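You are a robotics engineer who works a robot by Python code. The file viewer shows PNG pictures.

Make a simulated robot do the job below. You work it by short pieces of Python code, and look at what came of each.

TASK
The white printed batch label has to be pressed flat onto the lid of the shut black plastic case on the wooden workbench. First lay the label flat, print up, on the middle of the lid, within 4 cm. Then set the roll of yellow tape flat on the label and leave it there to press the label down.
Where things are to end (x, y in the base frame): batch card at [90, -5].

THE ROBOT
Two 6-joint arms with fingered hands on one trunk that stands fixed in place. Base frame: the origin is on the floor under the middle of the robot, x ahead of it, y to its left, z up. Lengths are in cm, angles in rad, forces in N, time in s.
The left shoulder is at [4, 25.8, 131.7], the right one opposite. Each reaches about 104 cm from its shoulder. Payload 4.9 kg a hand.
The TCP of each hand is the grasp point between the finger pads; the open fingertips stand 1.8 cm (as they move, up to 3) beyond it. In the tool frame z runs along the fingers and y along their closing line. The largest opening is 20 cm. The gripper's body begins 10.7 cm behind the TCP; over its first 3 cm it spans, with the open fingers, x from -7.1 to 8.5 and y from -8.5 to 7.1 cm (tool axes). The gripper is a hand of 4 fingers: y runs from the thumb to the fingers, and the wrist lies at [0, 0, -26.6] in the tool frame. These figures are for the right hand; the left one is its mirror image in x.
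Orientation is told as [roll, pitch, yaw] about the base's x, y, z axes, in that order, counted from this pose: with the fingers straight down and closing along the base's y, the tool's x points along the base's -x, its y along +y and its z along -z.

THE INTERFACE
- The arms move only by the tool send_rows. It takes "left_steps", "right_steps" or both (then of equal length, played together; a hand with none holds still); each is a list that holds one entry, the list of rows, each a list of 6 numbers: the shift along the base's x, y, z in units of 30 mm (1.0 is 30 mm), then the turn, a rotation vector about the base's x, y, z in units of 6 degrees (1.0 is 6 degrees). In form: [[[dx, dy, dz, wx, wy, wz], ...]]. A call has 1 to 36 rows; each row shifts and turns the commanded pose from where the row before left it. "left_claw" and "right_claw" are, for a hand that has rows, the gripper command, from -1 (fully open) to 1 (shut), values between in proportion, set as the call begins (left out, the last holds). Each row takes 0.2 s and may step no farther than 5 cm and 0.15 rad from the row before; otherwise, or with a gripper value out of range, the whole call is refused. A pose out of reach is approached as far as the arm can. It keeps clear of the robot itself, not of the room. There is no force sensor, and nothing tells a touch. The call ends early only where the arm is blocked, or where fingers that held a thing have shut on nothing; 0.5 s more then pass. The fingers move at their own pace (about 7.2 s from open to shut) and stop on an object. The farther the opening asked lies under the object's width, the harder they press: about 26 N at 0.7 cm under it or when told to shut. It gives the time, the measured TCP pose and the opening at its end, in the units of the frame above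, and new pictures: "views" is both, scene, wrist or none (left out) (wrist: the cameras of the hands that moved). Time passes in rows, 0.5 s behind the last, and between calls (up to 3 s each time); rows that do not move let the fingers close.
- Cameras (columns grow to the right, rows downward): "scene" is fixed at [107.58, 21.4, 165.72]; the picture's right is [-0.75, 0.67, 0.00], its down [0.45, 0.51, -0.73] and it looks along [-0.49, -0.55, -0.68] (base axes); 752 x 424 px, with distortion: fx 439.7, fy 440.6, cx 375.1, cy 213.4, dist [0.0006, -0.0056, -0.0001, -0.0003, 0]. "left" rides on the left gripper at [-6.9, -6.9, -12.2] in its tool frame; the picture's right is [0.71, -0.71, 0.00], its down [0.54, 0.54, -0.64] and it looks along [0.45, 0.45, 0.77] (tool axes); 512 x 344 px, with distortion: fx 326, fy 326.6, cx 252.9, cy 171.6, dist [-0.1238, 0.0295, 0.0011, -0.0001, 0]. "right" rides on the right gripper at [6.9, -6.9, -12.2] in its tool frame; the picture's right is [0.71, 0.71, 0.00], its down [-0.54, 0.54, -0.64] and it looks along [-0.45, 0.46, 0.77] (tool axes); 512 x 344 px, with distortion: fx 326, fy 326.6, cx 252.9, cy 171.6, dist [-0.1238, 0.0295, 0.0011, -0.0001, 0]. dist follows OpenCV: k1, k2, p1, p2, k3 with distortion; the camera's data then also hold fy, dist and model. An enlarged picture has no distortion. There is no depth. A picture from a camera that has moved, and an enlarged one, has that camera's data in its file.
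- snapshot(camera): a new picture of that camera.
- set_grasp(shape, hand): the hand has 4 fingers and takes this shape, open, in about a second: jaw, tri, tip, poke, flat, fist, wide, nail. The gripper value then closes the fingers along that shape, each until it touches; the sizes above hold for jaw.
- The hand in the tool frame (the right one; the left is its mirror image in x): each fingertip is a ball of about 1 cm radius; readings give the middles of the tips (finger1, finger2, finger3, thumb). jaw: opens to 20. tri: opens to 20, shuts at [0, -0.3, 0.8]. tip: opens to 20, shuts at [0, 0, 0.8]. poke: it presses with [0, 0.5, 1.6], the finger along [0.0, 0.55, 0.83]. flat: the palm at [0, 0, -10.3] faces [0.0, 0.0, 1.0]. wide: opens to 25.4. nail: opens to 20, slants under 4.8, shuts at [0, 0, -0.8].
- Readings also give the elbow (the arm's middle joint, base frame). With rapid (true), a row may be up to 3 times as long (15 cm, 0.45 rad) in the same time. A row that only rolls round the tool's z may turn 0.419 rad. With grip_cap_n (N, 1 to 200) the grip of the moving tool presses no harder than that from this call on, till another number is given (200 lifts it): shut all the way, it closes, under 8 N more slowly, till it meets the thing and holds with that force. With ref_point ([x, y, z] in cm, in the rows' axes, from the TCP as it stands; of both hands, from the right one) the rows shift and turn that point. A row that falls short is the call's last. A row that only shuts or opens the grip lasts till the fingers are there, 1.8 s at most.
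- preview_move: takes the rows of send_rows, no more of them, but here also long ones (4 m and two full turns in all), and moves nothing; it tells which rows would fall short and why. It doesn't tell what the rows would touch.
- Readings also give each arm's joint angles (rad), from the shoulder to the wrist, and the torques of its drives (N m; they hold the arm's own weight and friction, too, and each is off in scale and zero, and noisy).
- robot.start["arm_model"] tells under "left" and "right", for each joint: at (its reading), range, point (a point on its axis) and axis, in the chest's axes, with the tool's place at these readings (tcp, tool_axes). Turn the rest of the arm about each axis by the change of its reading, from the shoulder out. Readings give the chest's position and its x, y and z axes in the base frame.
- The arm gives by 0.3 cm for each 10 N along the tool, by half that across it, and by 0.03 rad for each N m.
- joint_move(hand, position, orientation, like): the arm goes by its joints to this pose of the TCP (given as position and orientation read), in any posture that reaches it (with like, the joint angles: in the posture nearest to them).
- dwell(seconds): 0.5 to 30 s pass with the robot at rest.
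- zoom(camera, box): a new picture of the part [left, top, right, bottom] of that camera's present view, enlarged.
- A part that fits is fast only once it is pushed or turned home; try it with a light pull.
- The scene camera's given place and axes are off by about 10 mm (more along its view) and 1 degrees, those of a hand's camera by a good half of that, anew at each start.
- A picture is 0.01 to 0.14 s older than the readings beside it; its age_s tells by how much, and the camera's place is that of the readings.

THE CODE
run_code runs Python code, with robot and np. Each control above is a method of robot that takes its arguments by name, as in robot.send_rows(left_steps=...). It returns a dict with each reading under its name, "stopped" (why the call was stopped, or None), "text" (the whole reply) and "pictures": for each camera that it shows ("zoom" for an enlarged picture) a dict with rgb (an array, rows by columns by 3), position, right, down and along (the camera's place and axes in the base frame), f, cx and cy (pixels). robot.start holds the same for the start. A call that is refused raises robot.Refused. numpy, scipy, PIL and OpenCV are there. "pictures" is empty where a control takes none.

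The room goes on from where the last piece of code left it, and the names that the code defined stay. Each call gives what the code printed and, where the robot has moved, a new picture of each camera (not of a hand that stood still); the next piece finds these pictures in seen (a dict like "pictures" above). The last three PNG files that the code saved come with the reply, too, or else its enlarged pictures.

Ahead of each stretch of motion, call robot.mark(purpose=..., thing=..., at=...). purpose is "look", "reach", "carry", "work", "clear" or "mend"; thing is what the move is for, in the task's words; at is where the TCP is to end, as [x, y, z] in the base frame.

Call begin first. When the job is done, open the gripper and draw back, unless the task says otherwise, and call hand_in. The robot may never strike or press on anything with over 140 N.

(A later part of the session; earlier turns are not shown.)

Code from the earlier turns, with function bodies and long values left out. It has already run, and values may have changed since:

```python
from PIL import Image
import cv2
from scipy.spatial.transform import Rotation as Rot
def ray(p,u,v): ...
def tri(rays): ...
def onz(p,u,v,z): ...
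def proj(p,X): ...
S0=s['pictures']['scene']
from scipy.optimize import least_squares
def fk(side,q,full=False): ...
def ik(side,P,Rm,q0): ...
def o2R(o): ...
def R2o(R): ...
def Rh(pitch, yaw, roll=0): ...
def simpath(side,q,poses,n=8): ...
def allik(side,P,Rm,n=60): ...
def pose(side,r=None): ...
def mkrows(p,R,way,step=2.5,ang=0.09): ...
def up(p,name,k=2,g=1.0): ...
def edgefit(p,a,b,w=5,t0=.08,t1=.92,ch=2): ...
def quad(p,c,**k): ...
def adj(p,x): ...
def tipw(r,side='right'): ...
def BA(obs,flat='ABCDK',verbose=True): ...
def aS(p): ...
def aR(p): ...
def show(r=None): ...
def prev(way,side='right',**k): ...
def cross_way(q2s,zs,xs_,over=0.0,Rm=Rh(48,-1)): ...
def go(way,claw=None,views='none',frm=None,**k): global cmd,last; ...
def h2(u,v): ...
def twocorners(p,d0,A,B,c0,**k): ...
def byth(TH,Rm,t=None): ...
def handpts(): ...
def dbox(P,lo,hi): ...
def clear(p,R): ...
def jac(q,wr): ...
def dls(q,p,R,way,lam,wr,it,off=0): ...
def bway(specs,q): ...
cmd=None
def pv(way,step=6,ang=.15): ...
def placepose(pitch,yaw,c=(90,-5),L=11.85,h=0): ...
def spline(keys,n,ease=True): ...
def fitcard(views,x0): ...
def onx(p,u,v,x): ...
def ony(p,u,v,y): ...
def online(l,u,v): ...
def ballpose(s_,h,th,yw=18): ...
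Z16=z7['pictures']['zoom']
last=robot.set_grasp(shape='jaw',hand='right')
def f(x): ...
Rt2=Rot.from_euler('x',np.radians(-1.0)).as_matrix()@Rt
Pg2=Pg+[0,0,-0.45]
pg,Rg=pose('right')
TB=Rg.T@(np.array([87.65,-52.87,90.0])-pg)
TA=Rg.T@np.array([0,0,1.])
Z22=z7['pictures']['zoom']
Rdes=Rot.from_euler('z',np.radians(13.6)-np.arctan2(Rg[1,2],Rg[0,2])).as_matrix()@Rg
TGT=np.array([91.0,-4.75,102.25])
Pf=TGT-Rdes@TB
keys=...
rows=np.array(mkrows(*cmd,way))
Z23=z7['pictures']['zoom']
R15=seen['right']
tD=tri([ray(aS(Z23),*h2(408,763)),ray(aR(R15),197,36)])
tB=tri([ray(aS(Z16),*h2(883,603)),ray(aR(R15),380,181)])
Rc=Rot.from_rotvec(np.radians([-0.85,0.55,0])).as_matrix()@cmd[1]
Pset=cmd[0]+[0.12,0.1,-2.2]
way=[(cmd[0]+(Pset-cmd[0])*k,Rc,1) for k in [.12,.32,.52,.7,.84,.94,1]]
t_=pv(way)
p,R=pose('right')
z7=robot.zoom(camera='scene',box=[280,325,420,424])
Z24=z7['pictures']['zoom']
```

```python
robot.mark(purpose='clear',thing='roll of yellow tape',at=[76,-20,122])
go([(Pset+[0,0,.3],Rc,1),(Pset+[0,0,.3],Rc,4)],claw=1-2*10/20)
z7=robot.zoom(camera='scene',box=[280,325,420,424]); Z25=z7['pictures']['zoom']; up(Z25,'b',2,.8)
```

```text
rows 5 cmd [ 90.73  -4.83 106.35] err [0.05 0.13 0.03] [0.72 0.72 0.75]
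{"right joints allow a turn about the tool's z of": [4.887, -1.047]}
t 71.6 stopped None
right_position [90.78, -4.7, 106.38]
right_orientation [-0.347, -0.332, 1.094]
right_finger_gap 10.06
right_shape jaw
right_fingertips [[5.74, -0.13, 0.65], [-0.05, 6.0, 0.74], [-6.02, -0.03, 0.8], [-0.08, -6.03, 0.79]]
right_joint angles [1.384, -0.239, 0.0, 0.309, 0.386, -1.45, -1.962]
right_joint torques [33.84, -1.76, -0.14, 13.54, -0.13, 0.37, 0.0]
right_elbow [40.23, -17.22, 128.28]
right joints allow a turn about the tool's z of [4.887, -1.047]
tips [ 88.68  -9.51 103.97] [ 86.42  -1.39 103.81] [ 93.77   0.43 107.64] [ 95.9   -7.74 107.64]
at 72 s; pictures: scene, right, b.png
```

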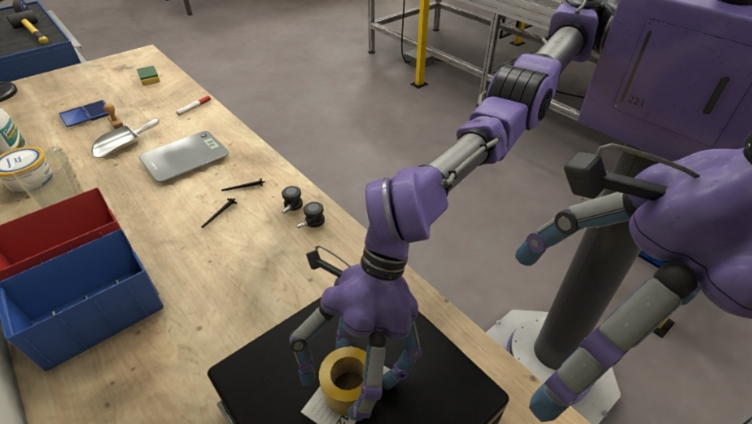

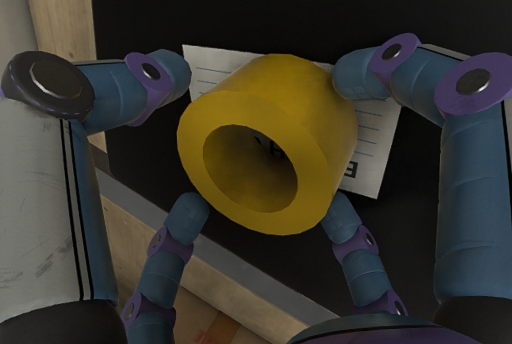

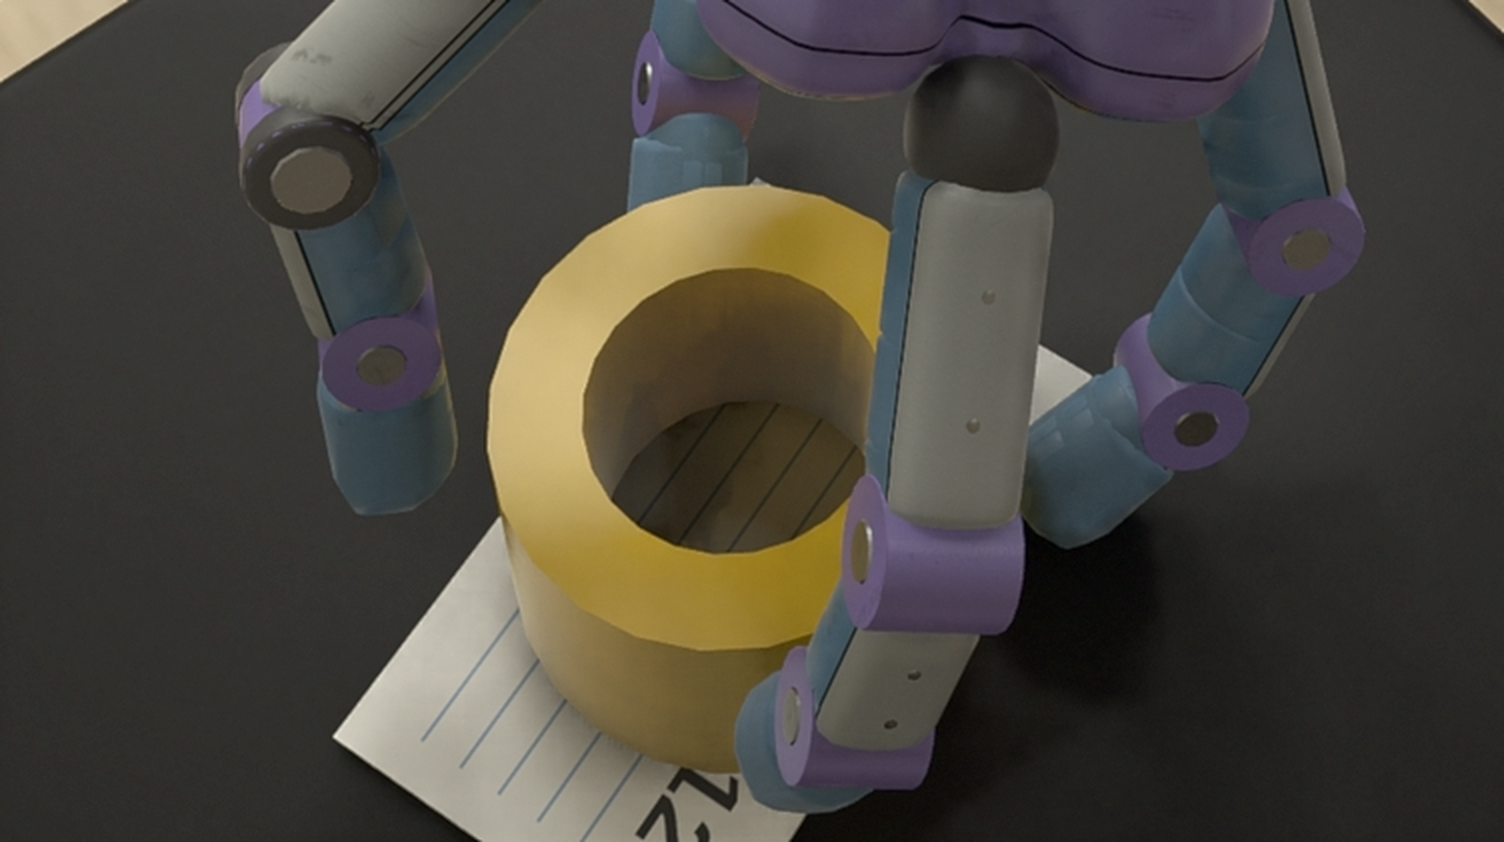

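```python
c0=cmd[0]
keys=[[*c0,62.2,12,43.6],[*(c0+[-.35,-.1,3]),62,12,43.6],[*(c0+[-1.6,-.7,7.5]),61,11.5,43.6],[84,-12,120,58,8,44],[78,-21,123,55,3,45]]
way=spline(keys,17)
print(np.degrees(Rot.from_matrix(way[0][1]@cmd[1].T).as_rotvec()),[w_[0] for w_ in way[:5]])
t_=pv(way); print(t_); assert 'every' in t_
robot.mark(purpose='clear',thing='roll of yellow tape',at=[78,-21,123])
go(way,claw=-0.8)
z7=robot.zoom(camera='scene',box=[280,325,420,424]); Z26=z7['pictures']['zoom']; up(Z26,'b',2,.8)
SF=robot.snapshot(camera='scene')['pictures']['scene']
d=np.abs(cv2.GaussianBlur(SF['rgb'],(3,3),0).astype(int)-cv2.GaussianBlur(S0['rgb'],(3,3),0).astype(int)).max(2)
Image.fromarray(np.clip(d*3,0,255).astype(np.uint8)).resize((1504,848)).save('a.png')
```

```text
[ 0.05 -0.04 -0.37] [array([ 90.67,  -4.84, 107.16]), array([ 90.53,  -4.88, 108.36]), array([ 90.29,  -4.96, 109.87]), array([ 89.87,  -5.14, 111.69]), array([ 89.26,  -5.45, 113.54])]
every row is in reach
rows 17 cmd [ 78. -21. 123.] err [0.19 0.04 0.11] [0.81 0.5  1.32]
{"right joints allow a turn about the tool's z of": [4.363, -1.571]}
t 75.5 stopped None
right_position [78.19, -20.96, 123.11]
right_orientation [-0.443, -0.424, 0.953]
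right_finger_gap 18.09
right_shape jaw
right_fingertips [[9.97, 0.06, 0.75], [-0.05, 9.86, 0.82], [-10.05, 0.03, 0.8], [0.05, -9.89, 0.8]]
right_joint angles [1.007, -0.08, 0.0, 1.506, 0.935, -2.463, -1.428]
right_joint torques [30.0, -0.82, -0.2, 11.01, 0.12, 0.59, -0.07]
right_elbow [37.34, -22.69, 114.73]
right joints allow a turn about the tool's z of [4.363, -1.571]
tips [ 73.31 -28.29 118.37] [ 72.43 -14.3  118.6 ] [ 83.93 -13.43 126.57] [ 84.89 -27.55 126.29]
at 75 s; pictures: scene, right, b.png, a.png
```

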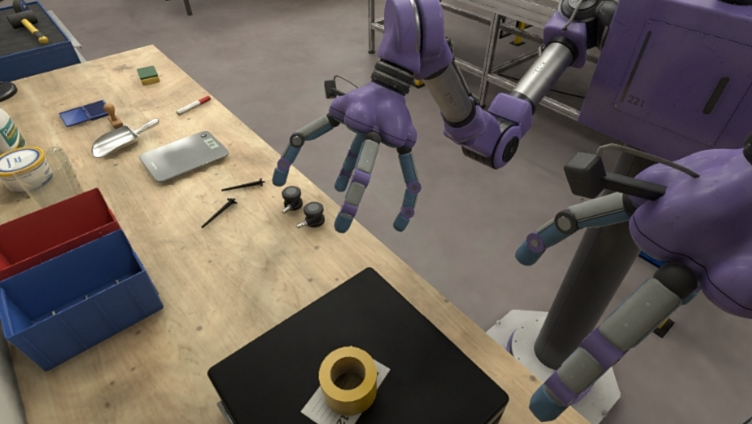

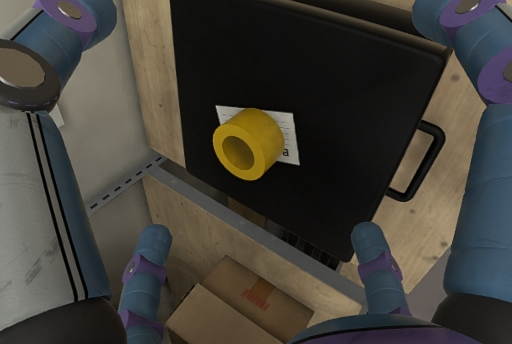

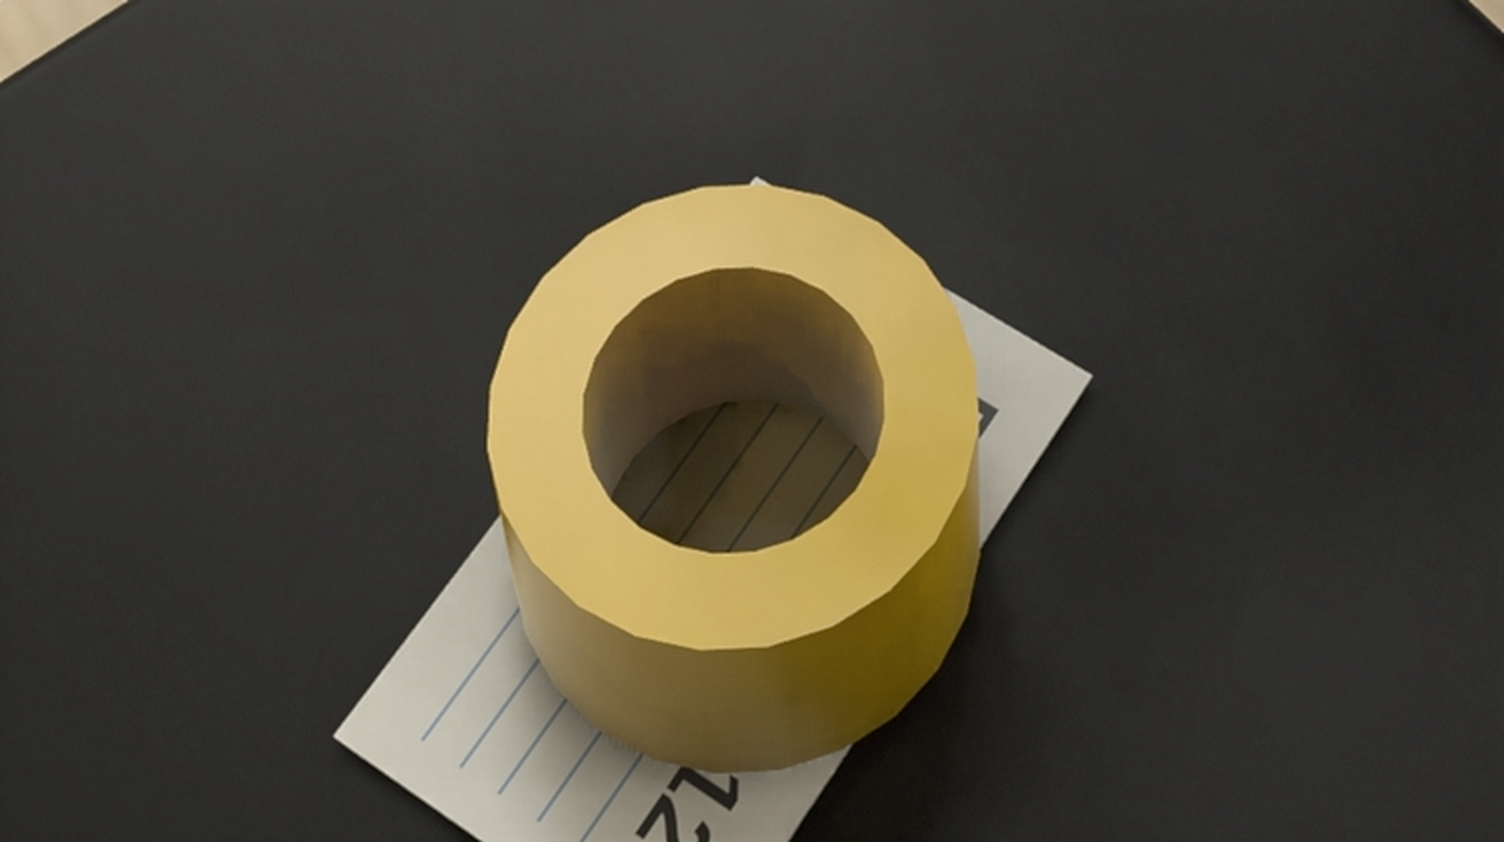

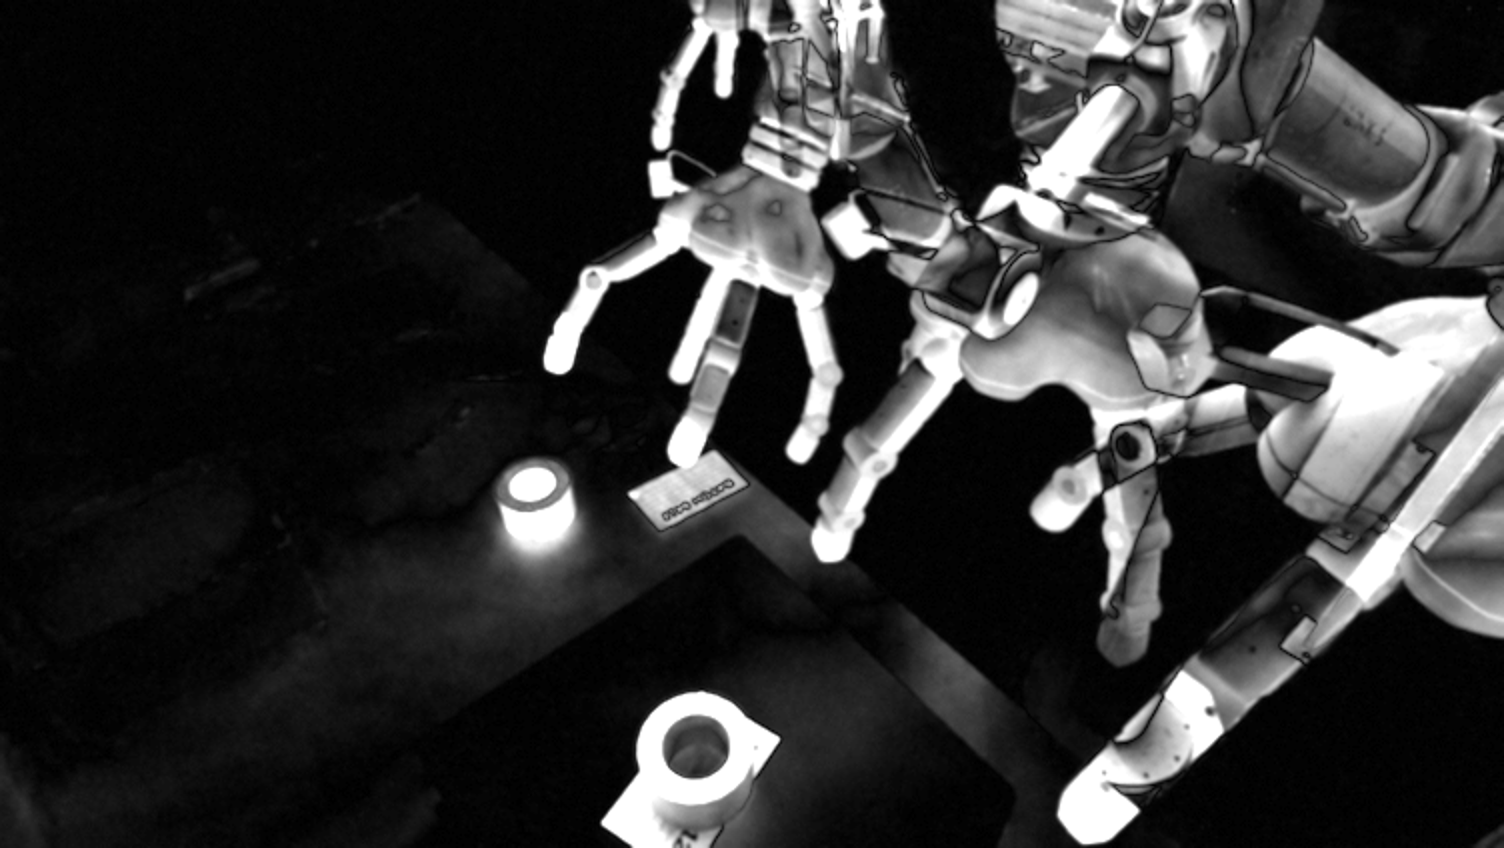

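```python
B=onz(aS(Z26),*h2(1093,376),102.35);D=onz(aS(Z26),*h2(333,736),102.35); c=(B+D)/2
print('label',c,'off',np.linalg.norm(c[:2]-[90,-5]),'diag',np.linalg.norm(B-D))
pts=np.array([onz(aS(Z26),*h2(*u),107.15)[:2] for u in [(487,445),(510,328),(642,204),(764,183),(880,222),(975,370),(966,487),(836,626),(703,650),(580,604)]])
r=least_squares(lambda x:np.linalg.norm(pts-x[:2],axis=1)-x[2],[91,-5,4]); print('tape',r.x,abs(r.fun).max(),np.linalg.norm(r.x[:2]-c[:2]))
```

```text
label [ 91.59  -4.5  102.35] off 1.6666885521166375 diag 14.889090564860181
tape [91.15 -4.48  4.23] 0.0429358327184266 0.4383797070561482
at 75 s; pictures: none, as the robot has not moved
```

Request:
hand_in()

```text
Handed in.
```

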